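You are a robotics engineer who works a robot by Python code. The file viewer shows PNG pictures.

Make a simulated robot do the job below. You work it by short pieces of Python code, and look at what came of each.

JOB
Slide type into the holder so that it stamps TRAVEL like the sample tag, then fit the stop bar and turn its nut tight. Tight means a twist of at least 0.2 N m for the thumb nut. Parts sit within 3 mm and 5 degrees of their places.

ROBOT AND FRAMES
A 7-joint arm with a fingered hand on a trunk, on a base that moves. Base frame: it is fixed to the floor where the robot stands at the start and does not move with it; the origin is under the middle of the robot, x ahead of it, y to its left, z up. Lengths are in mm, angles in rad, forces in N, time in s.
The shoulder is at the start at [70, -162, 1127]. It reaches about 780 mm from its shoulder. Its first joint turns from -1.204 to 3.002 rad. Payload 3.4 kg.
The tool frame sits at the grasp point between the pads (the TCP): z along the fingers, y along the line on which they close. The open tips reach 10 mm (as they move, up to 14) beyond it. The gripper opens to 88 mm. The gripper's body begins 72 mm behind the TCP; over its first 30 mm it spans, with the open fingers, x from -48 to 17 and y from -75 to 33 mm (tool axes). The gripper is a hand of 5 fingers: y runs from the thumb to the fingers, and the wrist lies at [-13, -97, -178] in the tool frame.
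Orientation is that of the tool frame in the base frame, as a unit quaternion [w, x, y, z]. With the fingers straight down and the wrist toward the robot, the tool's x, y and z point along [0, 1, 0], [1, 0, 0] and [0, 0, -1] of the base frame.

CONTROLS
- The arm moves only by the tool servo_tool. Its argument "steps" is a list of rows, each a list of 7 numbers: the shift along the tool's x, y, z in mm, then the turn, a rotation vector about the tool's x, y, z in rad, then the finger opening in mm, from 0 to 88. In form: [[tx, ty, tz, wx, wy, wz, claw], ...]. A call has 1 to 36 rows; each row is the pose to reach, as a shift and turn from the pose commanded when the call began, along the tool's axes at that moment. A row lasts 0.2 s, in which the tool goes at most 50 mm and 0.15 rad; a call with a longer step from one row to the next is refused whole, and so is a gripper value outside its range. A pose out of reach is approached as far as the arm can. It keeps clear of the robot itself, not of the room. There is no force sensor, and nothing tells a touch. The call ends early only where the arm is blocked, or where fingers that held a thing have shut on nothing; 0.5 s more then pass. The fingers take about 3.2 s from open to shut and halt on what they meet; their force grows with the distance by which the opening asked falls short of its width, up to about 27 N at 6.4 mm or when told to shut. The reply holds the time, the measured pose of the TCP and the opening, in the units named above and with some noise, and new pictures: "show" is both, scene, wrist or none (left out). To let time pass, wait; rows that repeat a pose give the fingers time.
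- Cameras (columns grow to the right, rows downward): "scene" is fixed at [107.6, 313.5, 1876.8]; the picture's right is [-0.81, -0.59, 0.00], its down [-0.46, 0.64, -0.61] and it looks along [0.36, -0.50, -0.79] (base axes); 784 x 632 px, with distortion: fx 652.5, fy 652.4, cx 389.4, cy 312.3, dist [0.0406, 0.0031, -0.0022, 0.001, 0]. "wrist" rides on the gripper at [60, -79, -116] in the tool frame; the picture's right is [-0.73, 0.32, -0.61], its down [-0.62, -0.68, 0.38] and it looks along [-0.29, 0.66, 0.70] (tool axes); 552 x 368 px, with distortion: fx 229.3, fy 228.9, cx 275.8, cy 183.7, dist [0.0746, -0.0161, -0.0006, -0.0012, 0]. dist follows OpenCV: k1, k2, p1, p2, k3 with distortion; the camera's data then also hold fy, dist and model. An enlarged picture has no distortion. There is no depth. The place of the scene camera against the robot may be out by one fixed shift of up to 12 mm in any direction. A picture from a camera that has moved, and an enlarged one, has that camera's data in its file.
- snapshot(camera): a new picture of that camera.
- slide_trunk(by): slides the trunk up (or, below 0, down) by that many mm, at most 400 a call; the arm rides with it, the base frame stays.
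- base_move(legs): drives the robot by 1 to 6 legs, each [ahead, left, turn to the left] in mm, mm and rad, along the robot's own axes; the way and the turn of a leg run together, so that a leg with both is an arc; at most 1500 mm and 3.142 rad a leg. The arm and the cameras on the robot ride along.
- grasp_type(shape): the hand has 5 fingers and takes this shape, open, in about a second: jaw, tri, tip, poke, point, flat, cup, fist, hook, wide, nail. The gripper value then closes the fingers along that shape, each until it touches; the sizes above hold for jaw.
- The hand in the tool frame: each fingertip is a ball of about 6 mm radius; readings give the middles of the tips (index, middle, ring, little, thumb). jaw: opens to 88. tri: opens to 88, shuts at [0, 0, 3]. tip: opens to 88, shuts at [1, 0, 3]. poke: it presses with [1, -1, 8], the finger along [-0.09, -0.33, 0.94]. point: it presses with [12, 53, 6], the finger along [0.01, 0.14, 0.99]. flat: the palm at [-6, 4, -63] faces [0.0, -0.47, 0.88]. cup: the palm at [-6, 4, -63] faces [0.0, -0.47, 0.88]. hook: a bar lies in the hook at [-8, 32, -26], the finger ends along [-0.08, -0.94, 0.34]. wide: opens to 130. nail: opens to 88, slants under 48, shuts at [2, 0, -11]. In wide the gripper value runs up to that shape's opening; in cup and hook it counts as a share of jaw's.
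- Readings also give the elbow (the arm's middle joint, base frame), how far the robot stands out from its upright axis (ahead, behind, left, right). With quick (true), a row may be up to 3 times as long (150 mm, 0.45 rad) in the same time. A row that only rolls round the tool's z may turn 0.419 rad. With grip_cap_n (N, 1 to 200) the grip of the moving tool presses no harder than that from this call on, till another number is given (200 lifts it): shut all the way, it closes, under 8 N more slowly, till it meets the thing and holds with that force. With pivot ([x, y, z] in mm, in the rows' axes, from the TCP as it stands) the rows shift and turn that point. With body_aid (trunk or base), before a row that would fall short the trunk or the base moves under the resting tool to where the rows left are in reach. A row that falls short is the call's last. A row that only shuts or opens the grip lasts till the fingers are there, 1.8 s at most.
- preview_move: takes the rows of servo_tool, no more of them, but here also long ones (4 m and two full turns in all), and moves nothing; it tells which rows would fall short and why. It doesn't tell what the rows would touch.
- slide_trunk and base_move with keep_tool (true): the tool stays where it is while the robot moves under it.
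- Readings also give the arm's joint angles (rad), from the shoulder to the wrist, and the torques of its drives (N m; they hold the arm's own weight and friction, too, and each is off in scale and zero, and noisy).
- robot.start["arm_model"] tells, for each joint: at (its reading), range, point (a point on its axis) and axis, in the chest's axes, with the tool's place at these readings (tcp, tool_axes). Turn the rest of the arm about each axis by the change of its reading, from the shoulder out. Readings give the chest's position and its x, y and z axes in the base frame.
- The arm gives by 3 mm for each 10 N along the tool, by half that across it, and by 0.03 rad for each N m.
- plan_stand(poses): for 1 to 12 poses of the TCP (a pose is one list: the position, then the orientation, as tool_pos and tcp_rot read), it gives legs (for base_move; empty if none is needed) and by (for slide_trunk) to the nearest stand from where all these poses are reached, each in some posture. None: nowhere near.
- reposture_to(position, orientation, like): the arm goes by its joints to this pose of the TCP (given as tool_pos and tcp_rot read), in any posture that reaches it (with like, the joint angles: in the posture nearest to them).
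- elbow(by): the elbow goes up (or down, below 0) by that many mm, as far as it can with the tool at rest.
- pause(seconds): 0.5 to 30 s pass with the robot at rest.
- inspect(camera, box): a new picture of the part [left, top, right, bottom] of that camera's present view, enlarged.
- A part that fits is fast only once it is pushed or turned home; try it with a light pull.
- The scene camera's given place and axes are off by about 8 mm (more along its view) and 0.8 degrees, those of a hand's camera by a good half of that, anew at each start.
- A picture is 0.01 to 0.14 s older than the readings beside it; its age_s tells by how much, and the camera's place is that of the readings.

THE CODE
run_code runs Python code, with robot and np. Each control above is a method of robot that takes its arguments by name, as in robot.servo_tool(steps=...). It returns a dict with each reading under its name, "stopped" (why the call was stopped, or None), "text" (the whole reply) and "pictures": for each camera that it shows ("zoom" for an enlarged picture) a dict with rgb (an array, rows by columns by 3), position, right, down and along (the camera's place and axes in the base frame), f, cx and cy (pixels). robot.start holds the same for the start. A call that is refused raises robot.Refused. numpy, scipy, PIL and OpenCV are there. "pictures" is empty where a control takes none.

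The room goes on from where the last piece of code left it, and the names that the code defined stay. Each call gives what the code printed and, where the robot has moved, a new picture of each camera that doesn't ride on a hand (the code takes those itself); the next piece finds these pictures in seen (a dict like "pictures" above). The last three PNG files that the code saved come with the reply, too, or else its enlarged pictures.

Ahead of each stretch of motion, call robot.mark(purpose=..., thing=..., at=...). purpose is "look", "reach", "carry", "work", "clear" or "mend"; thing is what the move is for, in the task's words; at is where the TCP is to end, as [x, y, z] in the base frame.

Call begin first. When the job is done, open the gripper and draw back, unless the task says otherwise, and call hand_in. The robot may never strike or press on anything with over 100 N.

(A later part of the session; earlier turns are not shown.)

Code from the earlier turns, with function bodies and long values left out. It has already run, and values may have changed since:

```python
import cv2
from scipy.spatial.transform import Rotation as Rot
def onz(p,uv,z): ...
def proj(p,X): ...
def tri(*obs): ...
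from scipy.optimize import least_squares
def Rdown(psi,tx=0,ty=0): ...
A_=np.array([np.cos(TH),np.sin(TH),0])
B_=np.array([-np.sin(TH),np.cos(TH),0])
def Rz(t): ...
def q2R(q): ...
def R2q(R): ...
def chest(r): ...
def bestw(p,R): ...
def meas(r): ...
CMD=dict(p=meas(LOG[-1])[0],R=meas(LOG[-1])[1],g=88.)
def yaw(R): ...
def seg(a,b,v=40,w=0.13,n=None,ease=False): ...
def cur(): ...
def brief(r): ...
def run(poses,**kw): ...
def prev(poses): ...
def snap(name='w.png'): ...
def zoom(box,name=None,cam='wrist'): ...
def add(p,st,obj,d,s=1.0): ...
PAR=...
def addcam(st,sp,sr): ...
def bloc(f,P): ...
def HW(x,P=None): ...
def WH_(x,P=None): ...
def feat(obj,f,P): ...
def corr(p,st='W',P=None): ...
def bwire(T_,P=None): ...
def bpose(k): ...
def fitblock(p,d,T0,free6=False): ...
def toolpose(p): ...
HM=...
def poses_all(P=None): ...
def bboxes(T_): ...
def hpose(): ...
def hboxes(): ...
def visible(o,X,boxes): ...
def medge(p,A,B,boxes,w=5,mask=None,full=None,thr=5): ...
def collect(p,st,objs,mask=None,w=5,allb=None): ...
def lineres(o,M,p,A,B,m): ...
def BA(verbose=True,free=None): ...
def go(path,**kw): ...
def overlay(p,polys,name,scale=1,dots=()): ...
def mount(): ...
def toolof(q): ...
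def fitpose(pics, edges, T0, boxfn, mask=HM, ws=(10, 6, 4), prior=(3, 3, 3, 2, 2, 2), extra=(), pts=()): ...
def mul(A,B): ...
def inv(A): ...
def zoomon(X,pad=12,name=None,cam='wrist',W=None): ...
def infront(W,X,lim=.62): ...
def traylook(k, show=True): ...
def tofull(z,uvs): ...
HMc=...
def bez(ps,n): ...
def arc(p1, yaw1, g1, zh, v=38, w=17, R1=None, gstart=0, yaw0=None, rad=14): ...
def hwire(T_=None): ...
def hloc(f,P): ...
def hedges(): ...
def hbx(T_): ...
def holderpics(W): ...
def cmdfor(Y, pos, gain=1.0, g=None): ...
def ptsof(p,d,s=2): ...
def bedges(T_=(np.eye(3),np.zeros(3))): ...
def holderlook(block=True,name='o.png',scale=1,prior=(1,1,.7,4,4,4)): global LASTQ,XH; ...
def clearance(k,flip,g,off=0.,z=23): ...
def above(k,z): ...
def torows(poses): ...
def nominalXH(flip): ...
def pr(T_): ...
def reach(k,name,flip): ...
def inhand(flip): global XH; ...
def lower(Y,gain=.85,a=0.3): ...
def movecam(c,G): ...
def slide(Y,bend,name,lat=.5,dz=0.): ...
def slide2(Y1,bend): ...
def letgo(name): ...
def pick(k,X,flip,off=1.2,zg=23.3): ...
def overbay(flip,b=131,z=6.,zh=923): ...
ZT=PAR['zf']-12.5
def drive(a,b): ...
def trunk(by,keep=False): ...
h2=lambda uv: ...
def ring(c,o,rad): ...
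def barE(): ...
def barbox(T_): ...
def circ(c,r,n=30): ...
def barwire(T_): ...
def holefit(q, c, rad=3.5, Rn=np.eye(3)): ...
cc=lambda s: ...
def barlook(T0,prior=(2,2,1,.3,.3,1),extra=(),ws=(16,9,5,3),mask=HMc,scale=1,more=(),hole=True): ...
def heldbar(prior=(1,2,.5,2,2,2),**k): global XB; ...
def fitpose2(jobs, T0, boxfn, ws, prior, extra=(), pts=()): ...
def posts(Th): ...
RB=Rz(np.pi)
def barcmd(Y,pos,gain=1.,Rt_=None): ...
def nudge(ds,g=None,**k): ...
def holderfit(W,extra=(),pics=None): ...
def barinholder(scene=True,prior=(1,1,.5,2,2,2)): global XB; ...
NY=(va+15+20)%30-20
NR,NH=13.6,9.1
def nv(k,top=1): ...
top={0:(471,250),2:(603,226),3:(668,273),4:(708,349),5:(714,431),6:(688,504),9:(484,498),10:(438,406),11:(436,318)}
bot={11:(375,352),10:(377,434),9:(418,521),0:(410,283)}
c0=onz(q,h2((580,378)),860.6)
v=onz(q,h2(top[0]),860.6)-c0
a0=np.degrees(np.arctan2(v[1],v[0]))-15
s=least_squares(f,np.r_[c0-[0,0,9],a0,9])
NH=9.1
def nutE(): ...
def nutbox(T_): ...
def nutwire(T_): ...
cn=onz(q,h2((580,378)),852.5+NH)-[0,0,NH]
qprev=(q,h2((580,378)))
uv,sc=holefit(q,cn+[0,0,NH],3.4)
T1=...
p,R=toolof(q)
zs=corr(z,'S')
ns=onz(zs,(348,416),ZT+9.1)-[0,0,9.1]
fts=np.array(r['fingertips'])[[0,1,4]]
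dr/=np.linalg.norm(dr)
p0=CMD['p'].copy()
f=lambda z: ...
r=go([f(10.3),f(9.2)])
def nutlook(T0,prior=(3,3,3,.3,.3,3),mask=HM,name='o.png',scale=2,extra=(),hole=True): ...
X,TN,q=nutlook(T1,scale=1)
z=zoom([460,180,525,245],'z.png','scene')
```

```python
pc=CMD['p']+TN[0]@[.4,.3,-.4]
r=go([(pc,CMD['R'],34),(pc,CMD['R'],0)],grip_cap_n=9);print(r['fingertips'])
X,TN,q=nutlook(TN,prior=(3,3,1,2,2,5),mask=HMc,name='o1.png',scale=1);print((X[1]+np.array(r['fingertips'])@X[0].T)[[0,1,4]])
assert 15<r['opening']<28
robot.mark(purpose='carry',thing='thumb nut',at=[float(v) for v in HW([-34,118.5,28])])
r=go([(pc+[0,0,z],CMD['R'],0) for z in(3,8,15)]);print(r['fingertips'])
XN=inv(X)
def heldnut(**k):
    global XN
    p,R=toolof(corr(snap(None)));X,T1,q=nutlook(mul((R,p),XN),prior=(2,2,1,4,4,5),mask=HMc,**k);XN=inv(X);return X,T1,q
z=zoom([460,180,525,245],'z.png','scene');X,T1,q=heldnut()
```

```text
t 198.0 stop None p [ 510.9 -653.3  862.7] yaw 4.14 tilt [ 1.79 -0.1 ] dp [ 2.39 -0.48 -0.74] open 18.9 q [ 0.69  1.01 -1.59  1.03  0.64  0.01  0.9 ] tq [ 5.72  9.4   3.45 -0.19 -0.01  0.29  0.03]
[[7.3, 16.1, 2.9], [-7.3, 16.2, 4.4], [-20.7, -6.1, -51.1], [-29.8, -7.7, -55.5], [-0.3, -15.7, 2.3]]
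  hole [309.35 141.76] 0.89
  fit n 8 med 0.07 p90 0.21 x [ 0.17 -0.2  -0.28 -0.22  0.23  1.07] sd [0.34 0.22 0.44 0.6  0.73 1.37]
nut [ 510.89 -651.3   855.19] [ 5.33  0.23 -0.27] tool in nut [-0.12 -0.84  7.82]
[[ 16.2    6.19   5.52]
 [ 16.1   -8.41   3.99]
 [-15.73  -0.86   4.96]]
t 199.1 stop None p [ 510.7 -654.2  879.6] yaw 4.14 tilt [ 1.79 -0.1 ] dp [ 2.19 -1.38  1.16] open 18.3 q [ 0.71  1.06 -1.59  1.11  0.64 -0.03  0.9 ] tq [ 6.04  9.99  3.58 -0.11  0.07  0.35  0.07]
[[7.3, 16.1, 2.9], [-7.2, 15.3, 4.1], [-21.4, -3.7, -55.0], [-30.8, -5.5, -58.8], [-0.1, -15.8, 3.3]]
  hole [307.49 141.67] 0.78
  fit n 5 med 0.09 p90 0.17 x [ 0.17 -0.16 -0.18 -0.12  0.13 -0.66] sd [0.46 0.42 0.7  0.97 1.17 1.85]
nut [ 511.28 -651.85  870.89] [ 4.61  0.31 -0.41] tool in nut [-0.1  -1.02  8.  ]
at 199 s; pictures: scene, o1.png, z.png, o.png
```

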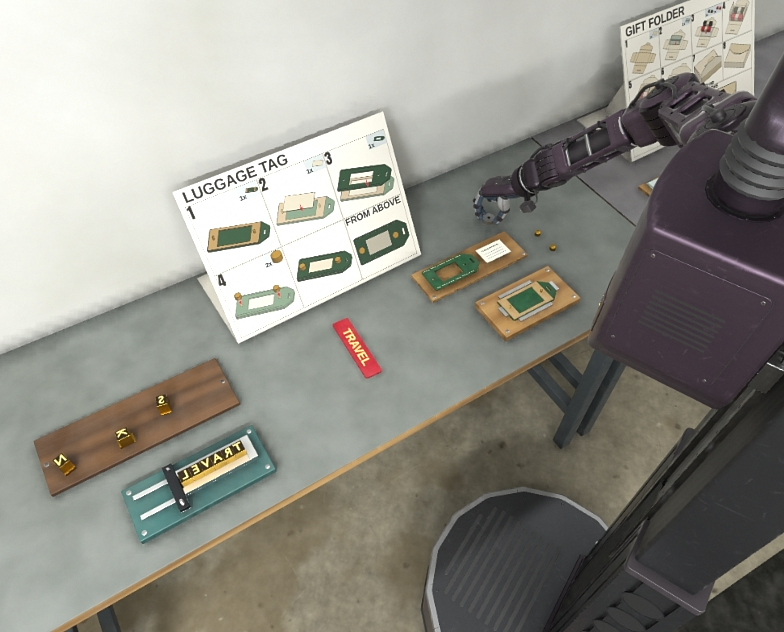

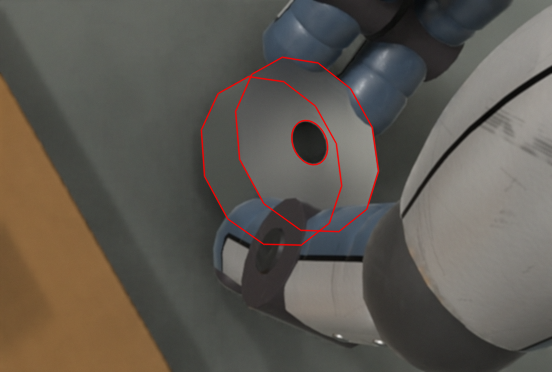

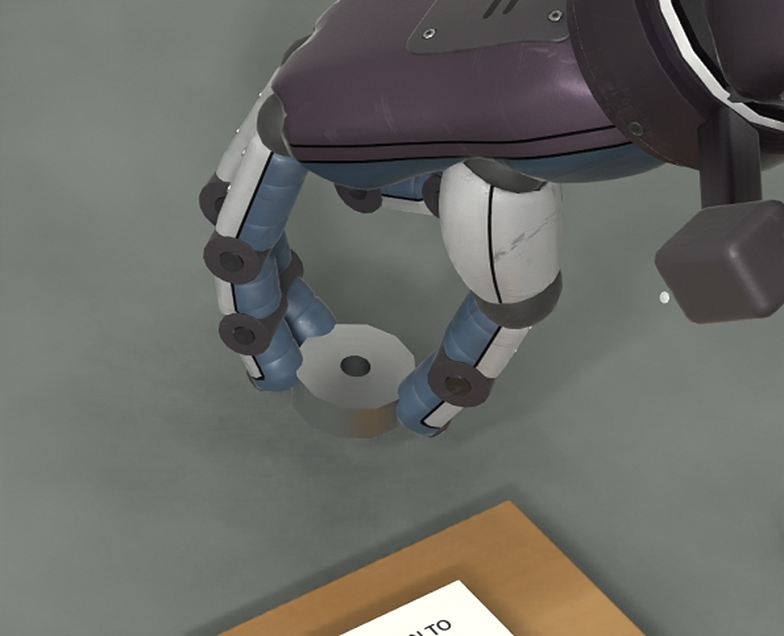

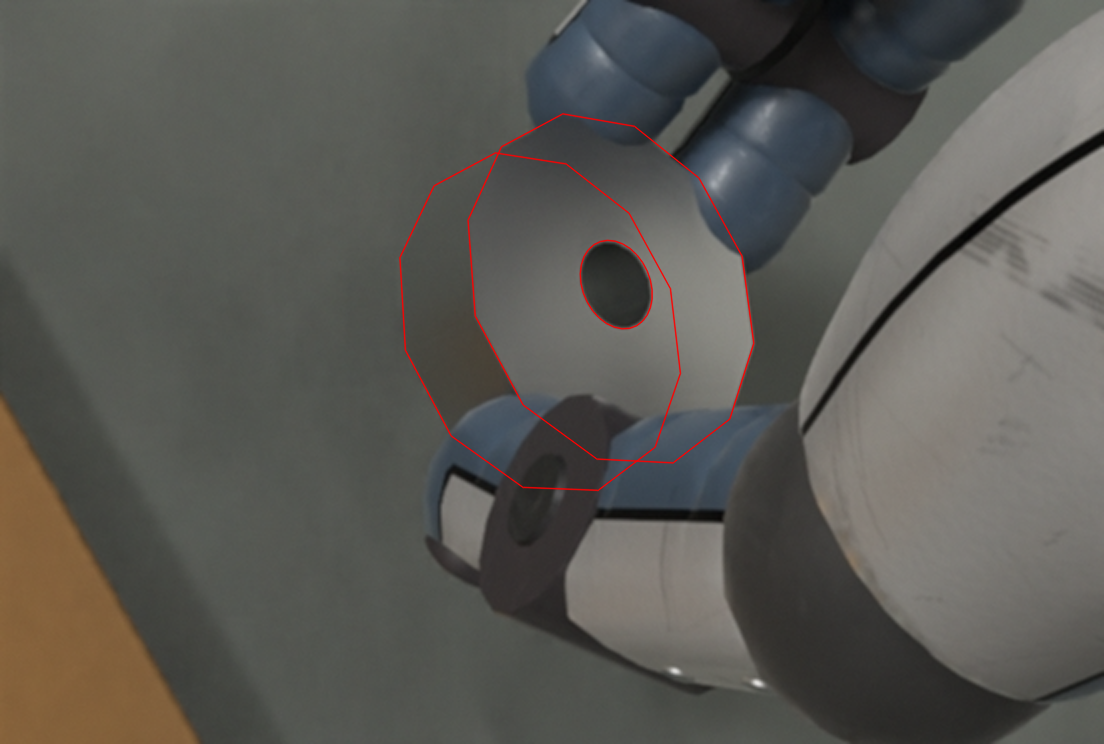

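```python
p0=CMD['p'].copy();R0_=CMD['R'].copy();p1=464*A_-345*B_+[0,0,925.];y1=PAR['hyaw']+110
C=bez([p0,p0+[0,0,60],p1+[30,0,0],p1],0);n=14;s=np.arange(1,n+1)/n;s2=.6*s+.4*(3*s**2-2*s**3)
r=go([(C[int(t*399)],Rz(np.radians((y1-yaw(R0_))*t))@R0_,0) for t in s2]);print(r['fingertips'])
X,T1,q=heldnut(name='o1.png',scale=1);assert abs(X[1][2]-8)<1.5
r=drive(146,522);print(r['fingertips']);W=snap();z=zoom([140,425,230,525],'z.png','scene');print(WH_(CMD['p']))
```

```text
t 202.4 stop None p [ 297.  -497.4  925.3] yaw 87.48 tilt [0.04 1.83] dp [2.95 0.45 0.3 ] open 18.3 q [ 1.25  1.26 -2.42  1.84 -0.45  0.3   0.93] tq [3.58 3.26 2.8  1.12 0.07 0.3  0.03]
[[7.3, 16.1, 2.9], [-7.2, 15.3, 4.1], [-21.4, -3.7, -55.0], [-30.8, -5.5, -58.8], [-0.1, -15.8, 3.3]]
  hole [307.56 141.93] 0.72
  fit n 7 med 0.12 p90 0.22 x [ 0.38 -0.27 -0.43 -0.15 -0.15  0.2 ] sd [0.36 0.26 0.49 0.7  1.44 1.57]
nut [ 294.54 -498.36  917.09] [88.24  0.07 -0.36] tool in nut [-0.4  -0.79  8.43]
{'stopped': None, 'time': 206.5, 'tool_pos': [588.7, 174.2, 924.1], 'tcp_rot': [0.0, 0.028, 0.999, 0.017], 'opening': 18.3, 'joint angles': [1.255, 1.264, -2.438, 1.857, -0.457, 0.281, 0.932], 'robot x, y, heading': [343.4, 432.3, 0.008], 'chest position': [347.4, 422.1, 1391.0], 'elbow': [513.1, -19.3, 1330.7]}
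[[7.9, 16.9, 2.7], [-8.1, 14.7, 2.7], [-21.4, -3.7, -55.0], [-30.8, -5.5, -58.8], [0.9, -16.0, 2.9]]
[-19.73 122.78  59.16]
at 207 s; pictures: scene, o1.png, w.png, z.png
```

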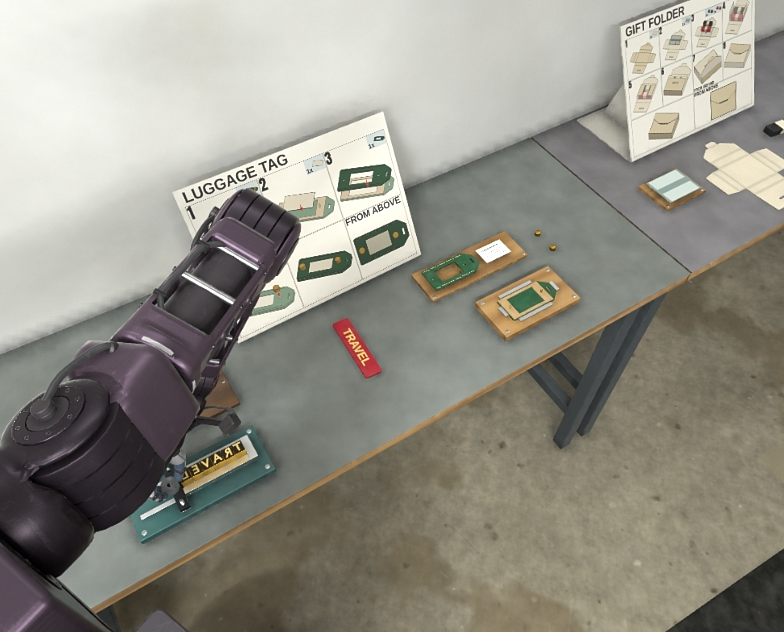

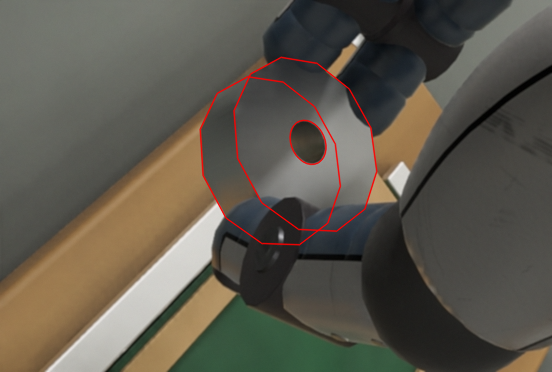

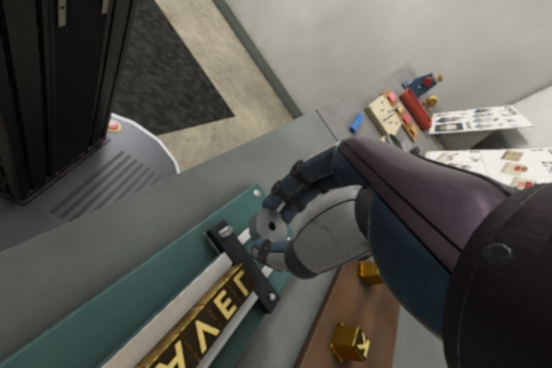

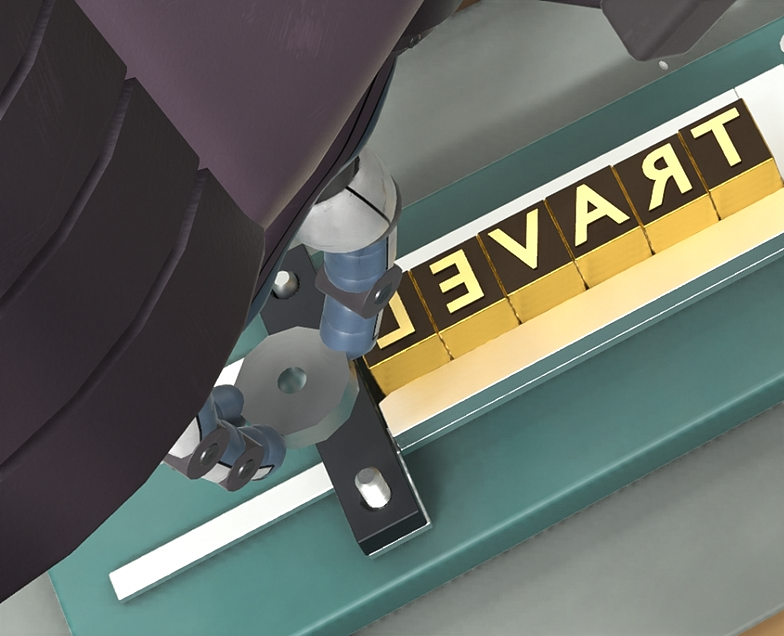

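```python
Tseat=(RB,np.array([-2.2,118.85,PAR['rh']]))
_hbx=hbx
def hbx(T_): return _hbx(T_)+barbox(mul(T_,Tseat))
_hedges=hedges
def hedges():
    E=_hedges()
    E+=[(Tseat[0]@a+Tseat[1],Tseat[0]@b+Tseat[1]) for a,b in barE() if a[2]>0 and b[2]>0]
    return E
zs=corr(zoom([155,462,215,520],None,'scene'),'S')
E=[(np.r_[max(a[0],12),a[1:]],b) for a,b in barE() if b[0]>0 and a[2]>0]
Tb=fitpose2([(zs,E,None)],mul(hpose(),Tseat),barbox,(6,4,3),(.5,.5,.05,.1,.1,.4));Tseat=mul(inv(hpose()),Tb);print(Tseat[1],Rot.from_matrix(Tseat[0]).as_euler('ZYX',degrees=True))
def nutinholder(hole=True):
    X,T1,q=heldnut(name='o1.png',scale=1,hole=hole);W=corr(snap(None));p,R=toolof(W)
    Th=holderfit(W,nutbox(T1));Y=mul(inv(Th),T1);Xt=mul(inv(Th),(R,p))
    print('tool',Xt[1],'yaw %.1f'%yaw(Xt[0]),'cmd',WH_(CMD['p']),'nut',Y[1],Rot.from_matrix(Y[0]).as_euler('ZYX',degrees=True))
    q2=corr(zoom([185,180,315,315]));overlay(q2,nutwire(T1)[:1]+posts(Th)+[np.array(e)@Th[0].T+Th[1] for e in hedges()],'o.png',2)
    zs=corr(zoom([155,467,215,525],None,'scene'),'S');overlay(zs,nutwire(mul(hpose(),Y))+posts(hpose())[:1],'z.png')
    return Y,Th,Xt,q,zs
Y,Th,Xt,q,zs=nutinholder()
```

```text
fit2 n 2 med 0.18 p90 0.43 x [-0.03  0.4  -0.   -0.   -0.   -0.01] sd [0.12 0.19 0.05 0.1  0.1  0.31]
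[ -2.17 118.45   2.56] [179.99  -0.    -0.  ]
  hole [307.1  141.33] 0.73
  fit n 7 med 0.06 p90 0.22 x [ 0.03 -0.01  0.01 -0.2   0.05 -0.53] sd [0.35 0.26 0.49 0.84 1.09 1.49]
nut [586.89 173.34 916.34] [87.01  0.04 -0.5 ] tool in nut [-0.4  -0.93  8.42]
  fit n 21 med 0.62 p90 1.42 x [-0.33 -0.92  0.62  0.08  0.11 -0.04] sd [0.1  0.27 0.4  0.24 0.21 0.08]
tool [-19.91 122.19  59.15] yaw 109.4 cmd [-19.73 122.78  59.16] nut [-20.84 122.26  50.73] [109.43   0.15  -0.57]
at 207 s; pictures: o1.png, o.png, z.png
```

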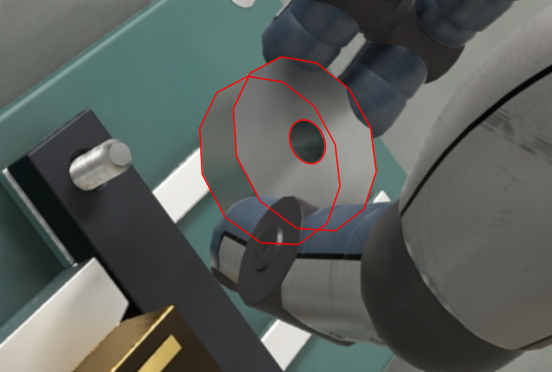

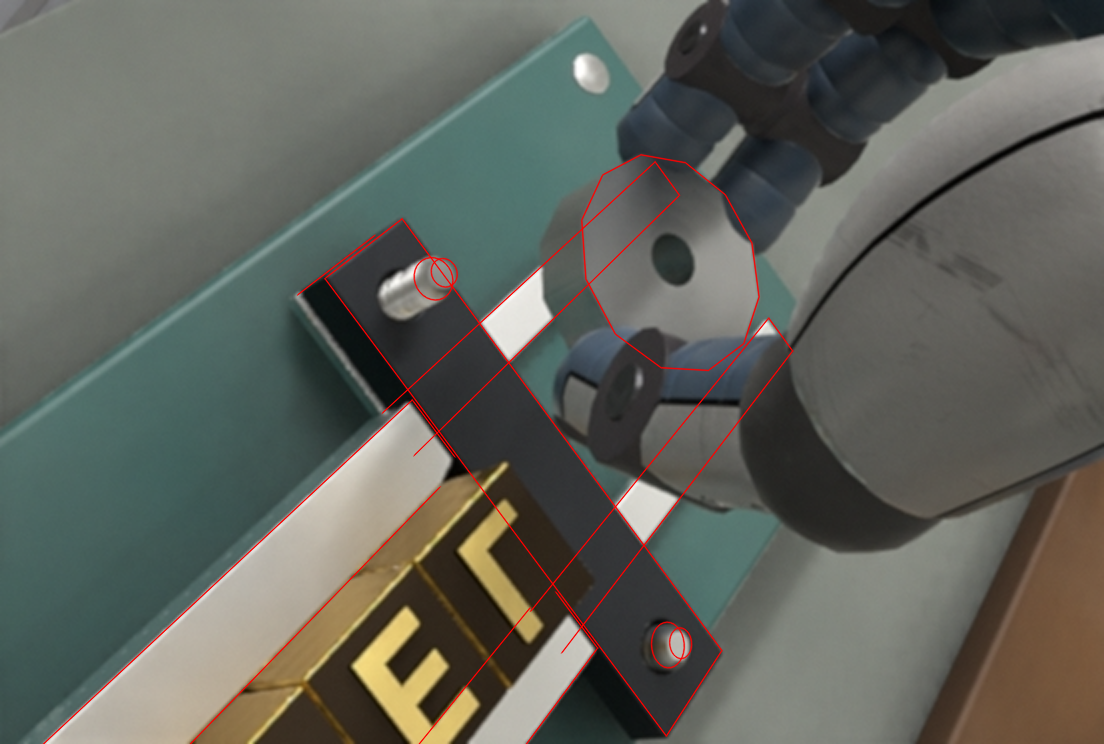

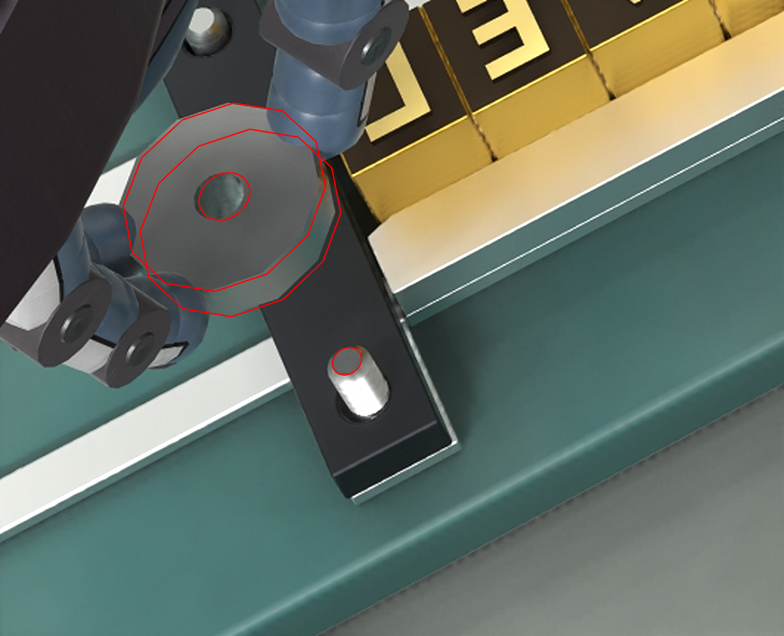

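```python
Tseat=(RB,np.array([-2.17,118.75,PAR['rh']]));ST=np.array([PAR['sa'],PAR['sb'],0])
d=ST+[0,0,26.5]-Y[1]
nudge([d*[.3,.3,.15],d*[.7,.7,.4],d*[.95,.95,.7],d*[1,1,.9],d])
Y,Th,Xt,q,zs=nutinholder()
```

```text
t 208.0 stop None p [575.7 175.3 901.5] yaw 86.79 tilt [0.05 1.95] dp [ 0.6  -0.43  1.63] open 19.1 q [ 1.06  1.24 -2.3   1.8  -0.37  0.26  0.8 ] tq [3.81 5.17 2.01 1.81 0.02 0.34 0.08]
[[7.9, 16.9, 2.7], [-8.5, 14.7, 3.0], [-21.1, -3.2, -55.1], [-30.8, -5.5, -58.8], [1.0, -15.6, 1.5]]
  hole [305.85 137.85] 0.88
  fit n 8 med 0.07 p90 0.38 x [-0.26  0.16  0.34 -1.1   0.15  0.84] sd [0.35 0.25 0.48 0.66 0.95 1.39]
nut [574.41 175.29 892.86] [87.87  0.24 -1.62] tool in nut [-0.5  -1.57  8.04]
  fit n 15 med 0.50 p90 1.17 x [ 1.25 -0.99  0.84  0.02  0.03 -0.13] sd [0.16 0.31 0.43 0.22 0.19 0.09]
tool [-33.22 119.29  35.15] yaw 109.6 cmd [-32.89 119.01  34.93] nut [-34.64 119.26  27.06] [110.39   0.27  -1.64]
at 208 s; pictures: scene, o1.png, o.png, z.png
```

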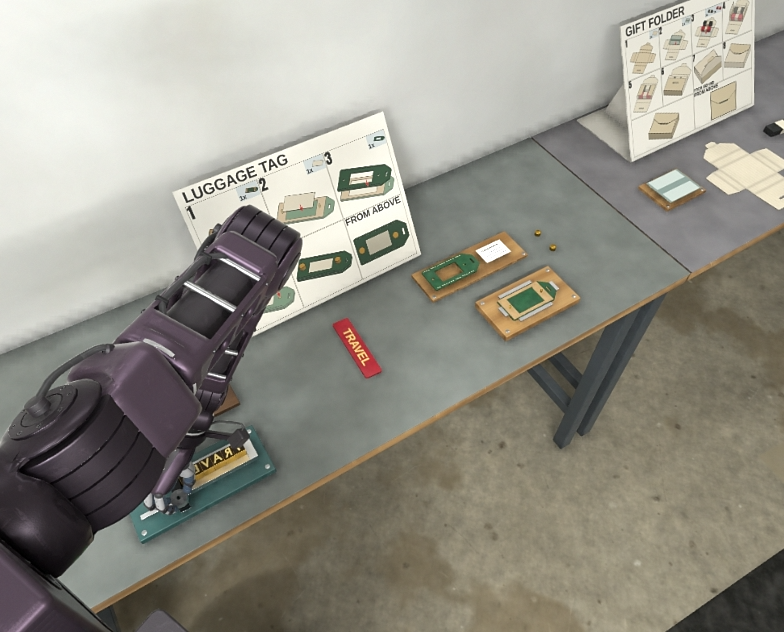

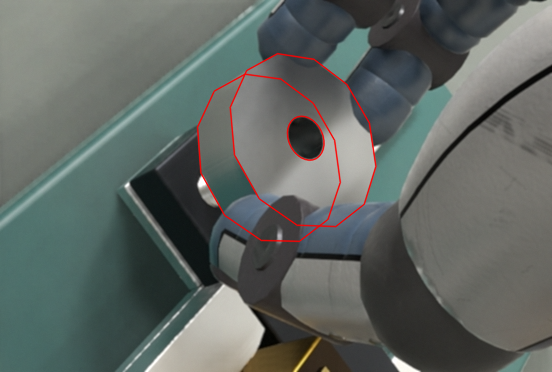

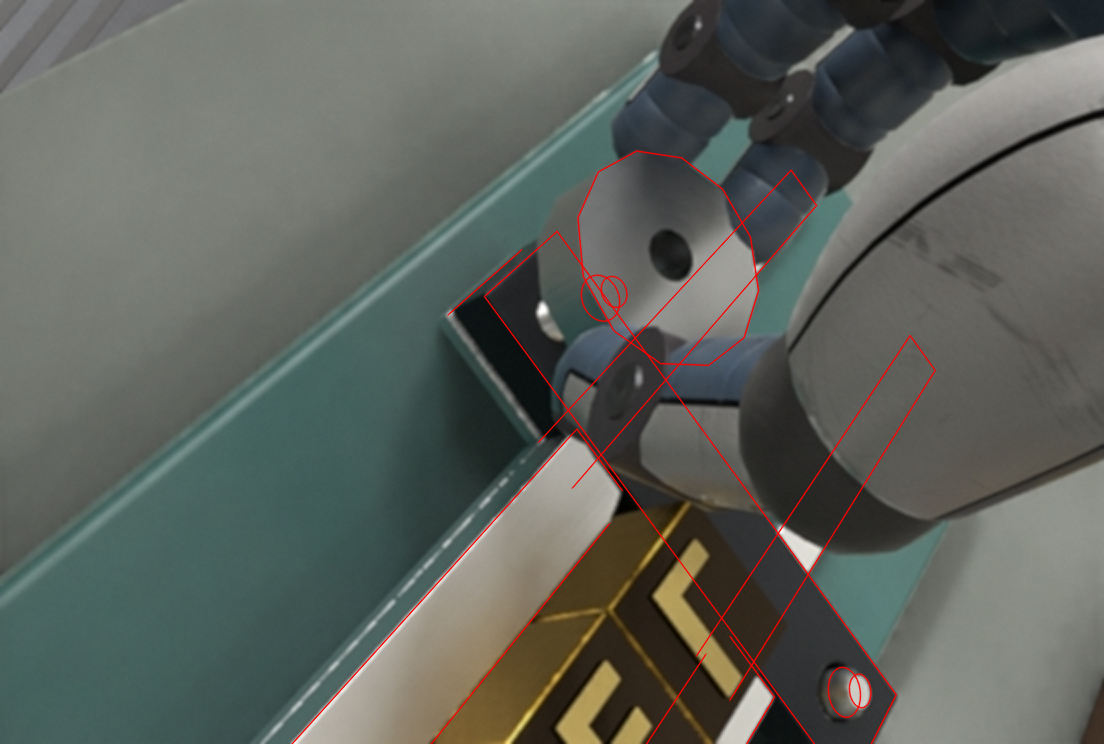

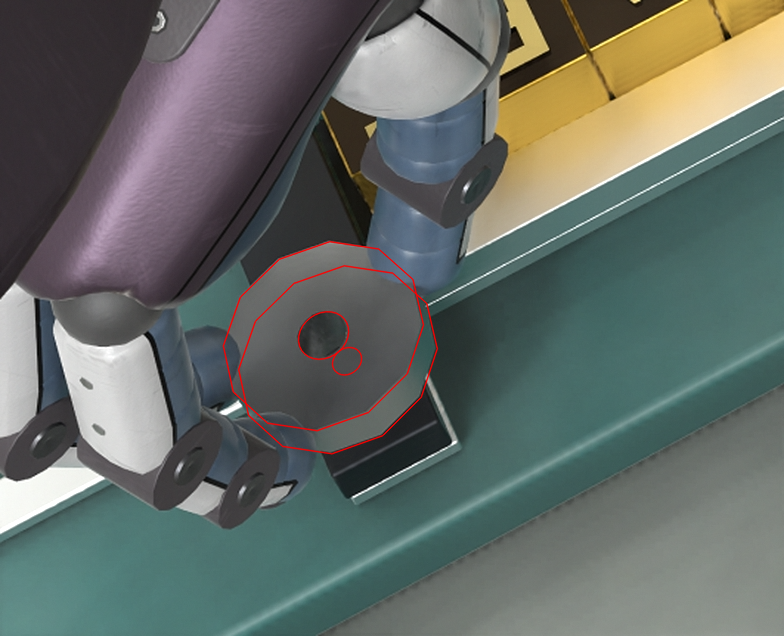

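```python
d=ST+[0,-.15,21.3]-Y[1]
nudge([d*[1,1,.2],d*[1,1,.5],d*[1,1,.78],d])
Y,Th,Xt,q,zs=nutinholder()
```

```text
t 209.3 stop None p [577.1 173.9 895. ] yaw 86.79 tilt [0.05 1.95] dp [ 1.75 -0.74  0.89] open 19.1 q [ 1.02  1.23 -2.27  1.77 -0.35  0.27  0.78] tq [3.22 5.39 2.42 1.16 0.16 0.42 0.02]
[[7.9, 16.9, 2.7], [-7.1, 14.9, 2.8], [-21.1, -3.2, -55.1], [-30.8, -5.5, -58.8], [-0.3, -15.9, 1.2]]
  hole [304.77 138.16] 0.72
  fit n 8 med 0.10 p90 0.45 x [-0.14  0.21  0.19  0.25  0.02  0.3 ] sd [0.34 0.25 0.49 0.67 0.95 1.37]
nut [573.73 172.68 887.09] [88.24  0.35 -1.34] tool in nut [-0.2  -1.84  7.86]
  fit n 14 med 0.25 p90 0.90 x [ 0.9  -2.15  0.32  0.09 -0.13  0.08] sd [0.14 0.32 0.39 0.23 0.23 0.11]
tool [-32.22 118.33  29.78] yaw 109.4 cmd [-32.25 118.1   29.17] nut [-33.85 117.88  21.89] [110.54   0.4   -1.19]
at 209 s; pictures: scene, o1.png, o.png, z.png
```

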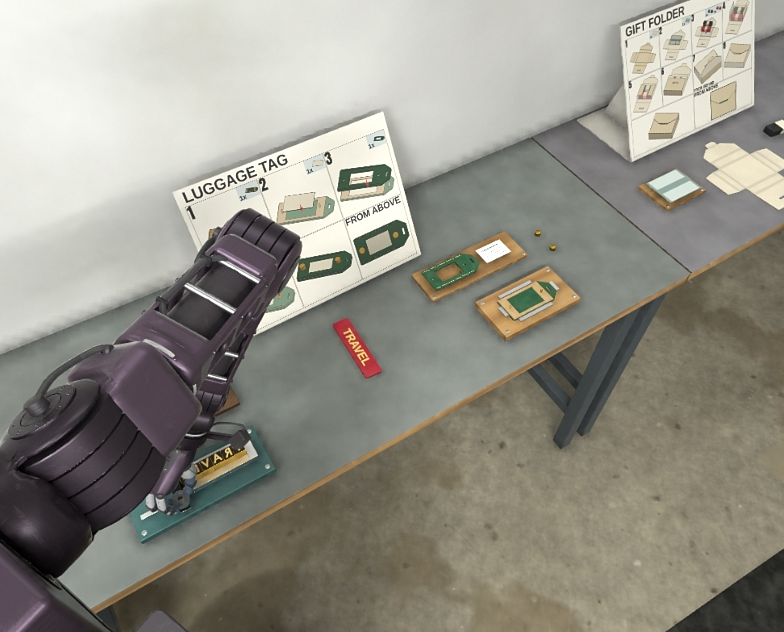

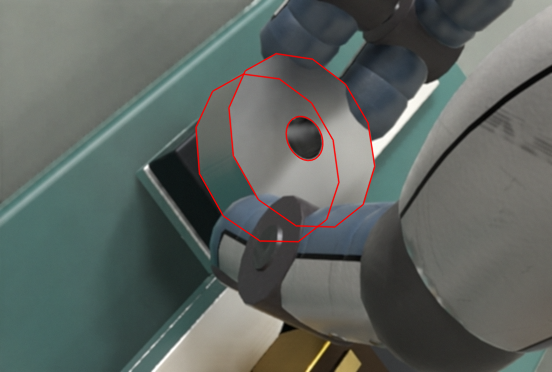

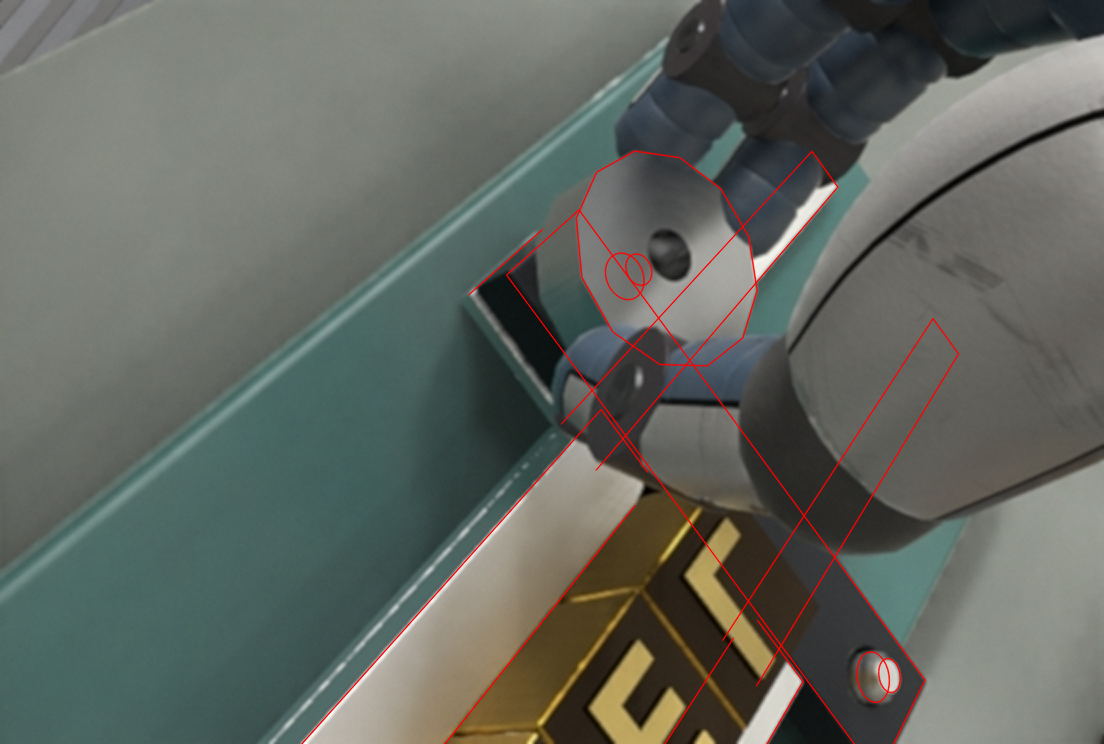

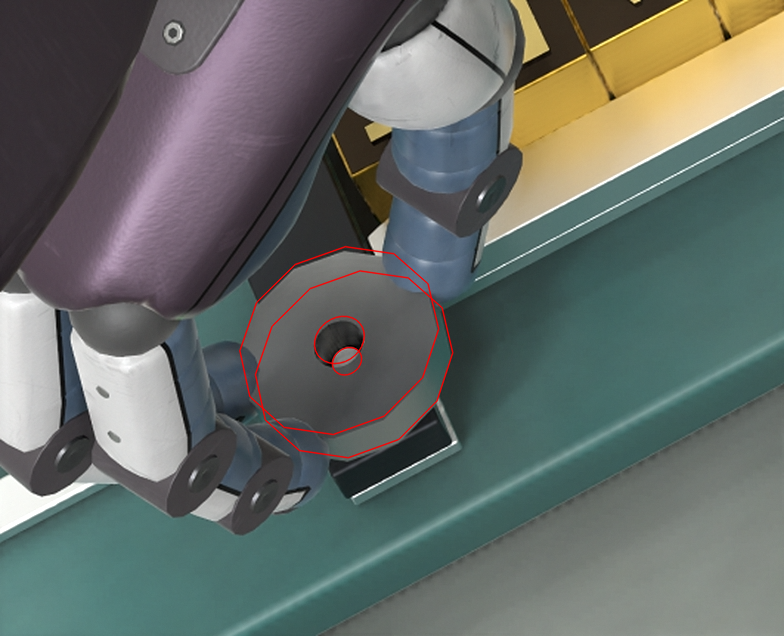

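```python
robot.mark(purpose='work',thing='thumb nut',at=[float(v) for v in HW(ST+[0,0,20])])
nudge([(0,.25,-1),(0,.25,-2)])
Y,Th,Xt,q,zs=nutinholder(False)
```

```text
t 210.4 stop None p [576.1 175.  893. ] yaw 86.79 tilt [0.05 1.95] dp [0.66 0.13 0.89] open 19.1 q [ 1.    1.23 -2.25  1.77 -0.34  0.27  0.77] tq [2.44 6.81 1.37 1.05 0.09 0.52 0.04]
[[7.9, 16.9, 2.7], [-7.1, 14.9, 2.8], [-21.1, -3.2, -55.1], [-30.8, -5.5, -58.8], [-0.3, -15.9, 1.2]]
  fit n 9 med 0.07 p90 0.24 x [ 0.01 -0.21  0.21  1.52 -0.32  0.26] sd [0.35 0.21 0.45 0.49 0.7  1.22]
nut [573.76 172.71 885.79] [88.39 -0.06  0.22] tool in nut [-0.2  -1.55  7.69]
  fit n 14 med 0.19 p90 0.97 x [ 0.98 -2.61  1.12  0.03  0.02 -0.08] sd [0.17 0.36 0.44 0.23 0.21 0.1 ]
tool [-32.42 118.65  27.41] yaw 109.5 cmd [-32.25 118.35  27.17] nut [-33.97 118.28  19.72] [110.86  -0.03   0.21]
at 210 s; pictures: scene, o1.png, o.png, z.png
```

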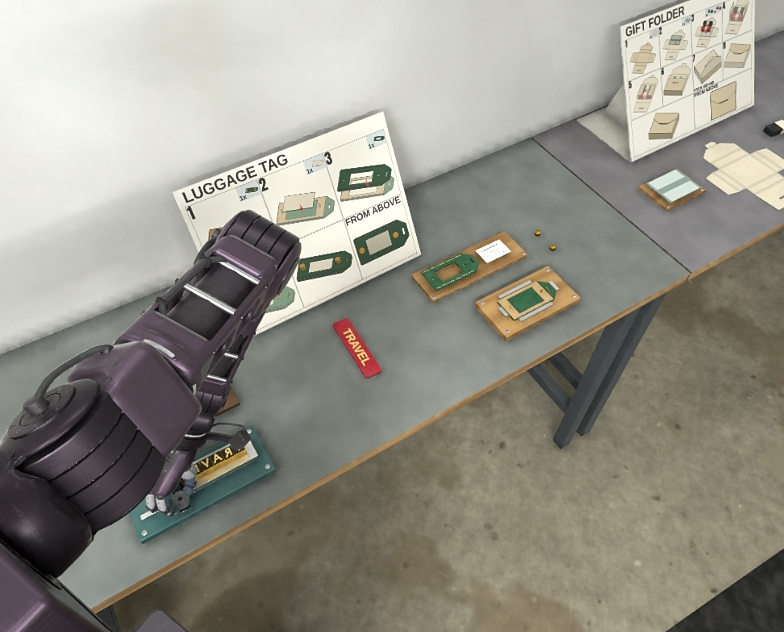

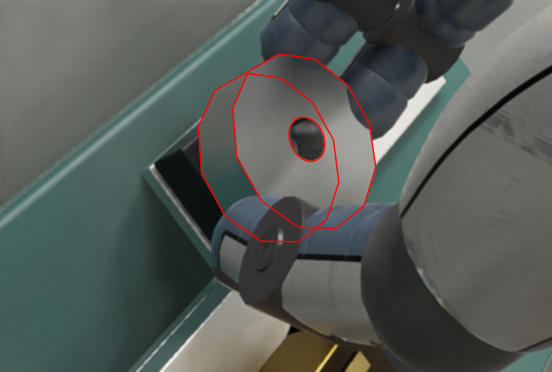

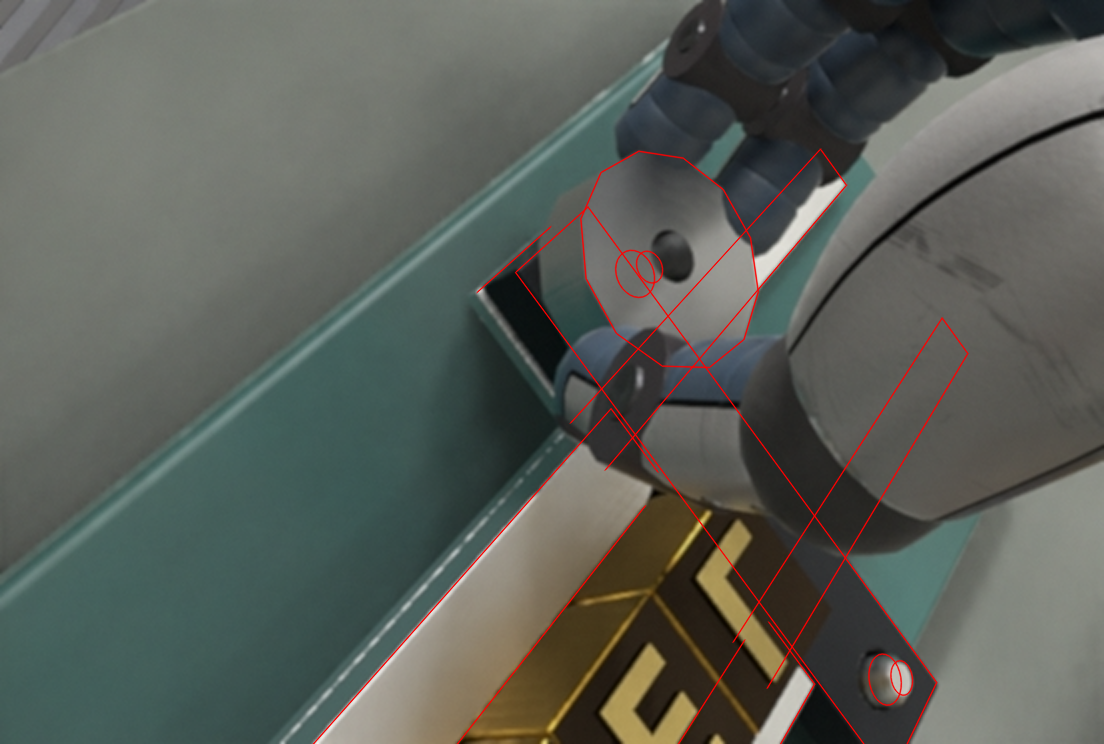

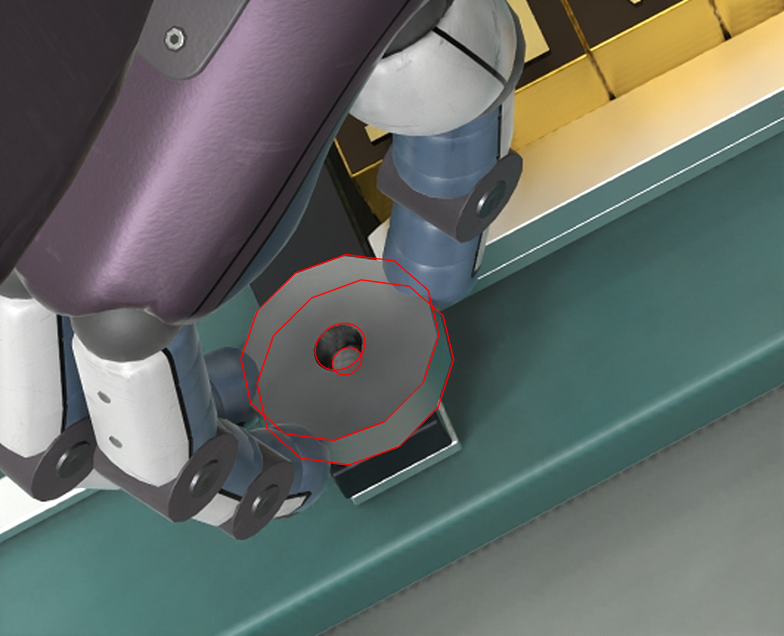

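```python
Rh=hpose()[0]
def turnpath(start,piv,deg,dz=0,step=8.2,g=None):
    p0,R0_,g0=start;n=int(np.ceil(abs(deg)/step));out=[]
    for s in np.arange(1,n+1)/n:
        D=Rz(np.radians(deg*s));out.append((piv+D@(p0-piv)+[0,0,dz*s],D@R0_,g0 if g is None else g))
    return out
PIV=CMD['p']+Rh@(ST+[0,-.15,0]-Xt[1]);print(WH_(PIV))
r=go(turnpath(cur(),PIV,-90,-.7));print(r['fingertips'])
Y,Th,Xt,q,zs=nutinholder(False)
```

```text
[-33.82 118.04  -0.24]
t 213.0 stop None p [574.2 173.1 893.9] yaw -3.16 tilt [1.87 0.03] dp [ 0.65 -0.52  2.49] open 18.4 q [-0.82  0.59 -0.07  2.09 -0.12 -0.6   0.75] tq [-2.45  4.99  2.23  3.37 -0.12  0.22  0.08]
[[7.9, 16.9, 2.7], [-7.1, 14.9, 2.8], [-21.1, -3.2, -55.1], [-30.8, -5.5, -58.8], [1.0, -15.9, 2.2]]
  fit n 9 med 0.06 p90 0.24 x [-0.07  0.4  -0.3  -0.2   0.02  1.34] sd [0.35 0.22 0.45 0.49 0.7  1.26]
nut [574.09 176.02 886.06] [-0.35  0.09  0.17] tool in nut [-0.18 -1.96  7.98]
  fit n 14 med 0.22 p90 0.88 x [ 1.51  0.8   0.03  0.05 -0.08 -0.16] sd [0.55 0.24 0.63 0.23 0.23 0.22]
tool [-34.84 116.12  29.11] yaw 19.5 cmd [-33.52 116.47  26.47] nut [-35.44 118.02  21.13] [22.19  0.18  0.16]
at 213 s; pictures: scene, o1.png, o.png, z.png
```

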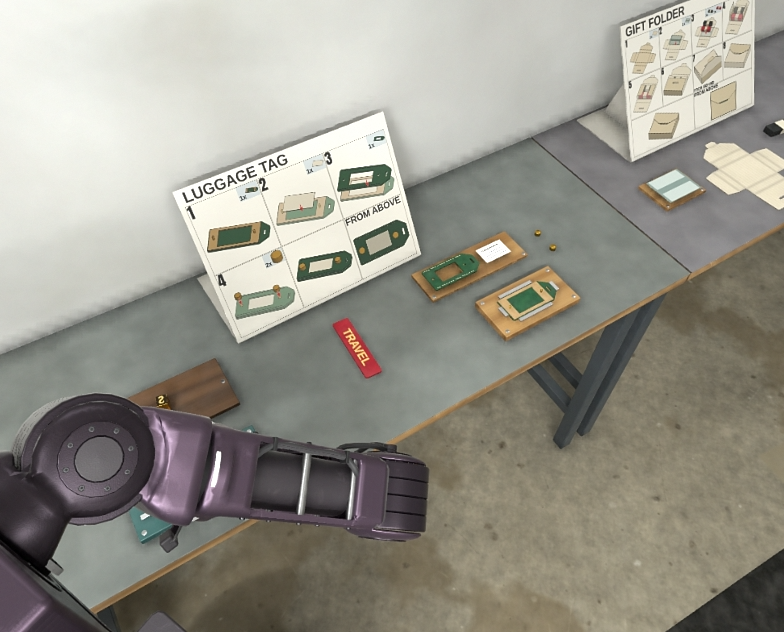

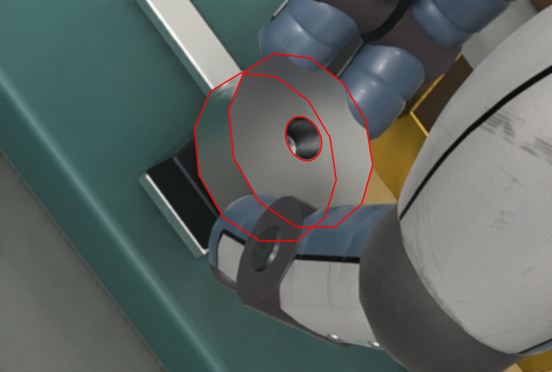

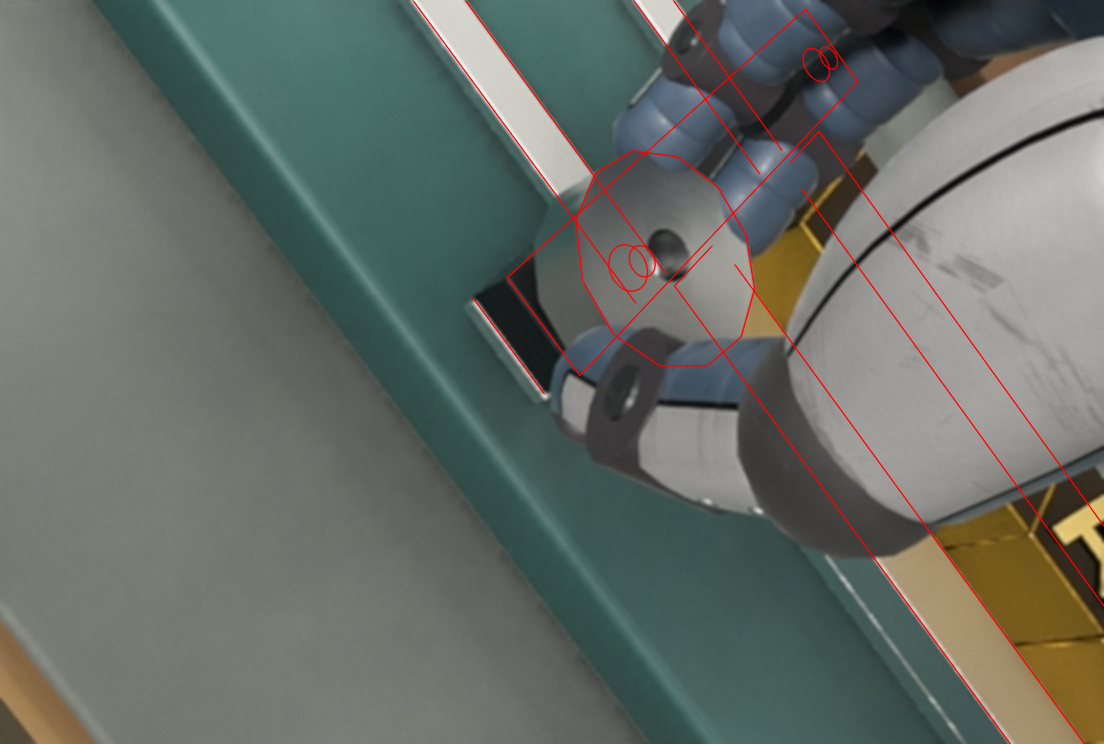

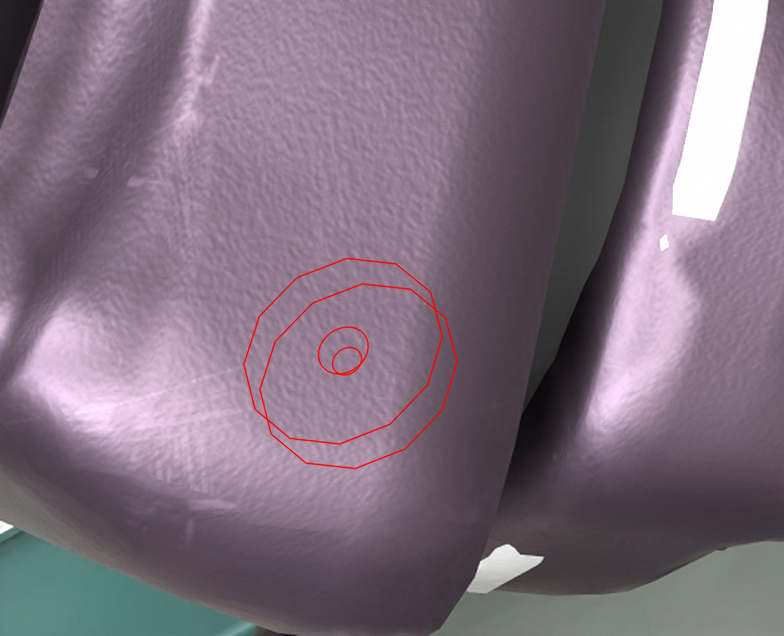

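```python
zc=WH_(CMD['p'])[2];AXC=np.array([-33.8,118.1])
def npose(psi,z,g,off=0.): return (HW([*AXC,z])+Rdown(PAR['hyaw']+psi)@[0,off,0],Rdown(PAR['hyaw']+psi),g)
a=(CMD['p'].copy(),CMD['R'].copy(),36)
r=go([a,a]+seg(a,npose(110,27.2,36),w=.145));print(r['fingertips'])
def scenenut(z0,y0,name='z.png'):
    zs=corr(zoom([160,474,208,518],None,'scene'),'S');im=cv2.GaussianBlur(zs['rgb'].astype(np.float32),(0,0),1.)
    gx=cv2.Sobel(im,cv2.CV_32F,1,0);gy=cv2.Sobel(im,cv2.CV_32F,0,1);V=np.array([nv(k) for k in range(13)]);t=np.linspace(.08,.92,10)[:,None,None];res=[]
    for z in np.arange(z0-3,z0+1.5,.1):
        for y in np.arange(y0-15,y0+15,1.):
            U=proj(zs,HW(V@Rz(np.radians(y)).T+ST+[0,0,z]));d=np.diff(U,axis=0);n=np.c_[-d[:,1],d[:,0]]/np.linalg.norm(d,axis=1)[:,None];P_=(U[:-1]+t*d).astype(np.float32)
            g=cv2.remap(gx,P_[...,0],P_[...,1],cv2.INTER_LINEAR)*n[None,:,0,None]+cv2.remap(gy,P_[...,0],P_[...,1],cv2.INTER_LINEAR)*n[None,:,1,None]
            res.append((np.sqrt(np.linalg.norm(g,axis=2)).mean(),z,y))
    sc,z,y=max(res);print('scene nut z %.2f yaw %.1f score %.2f'%(z,y,sc));overlay(zs,nutwire(mul(hpose(),(Rz(np.radians(y)),ST+[0,0,z])))[::2],name);return z,y
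nz,ny=scenenut(20,112)
```

```text
t 216.8 stop None p [573.5 175.6 892.6] yaw 87.82 tilt [ 0.11 -0.  ] dp [-0.41  0.36  0.46] open 36.3 q [ 1.15  1.18 -2.45  1.8  -0.13  0.2   0.59] tq [ 3.6   4.84  2.08  1.18 -0.04  0.29  0.02]
[[7.8, 24.5, 3.9], [-6.9, 23.3, 3.1], [-20.9, -6.3, -46.7], [-30.8, -6.3, -52.2], [0.3, -24.7, 2.0]]
scene nut z 19.50 yaw 112.0 score 12.87
at 217 s; pictures: scene, z.png
```

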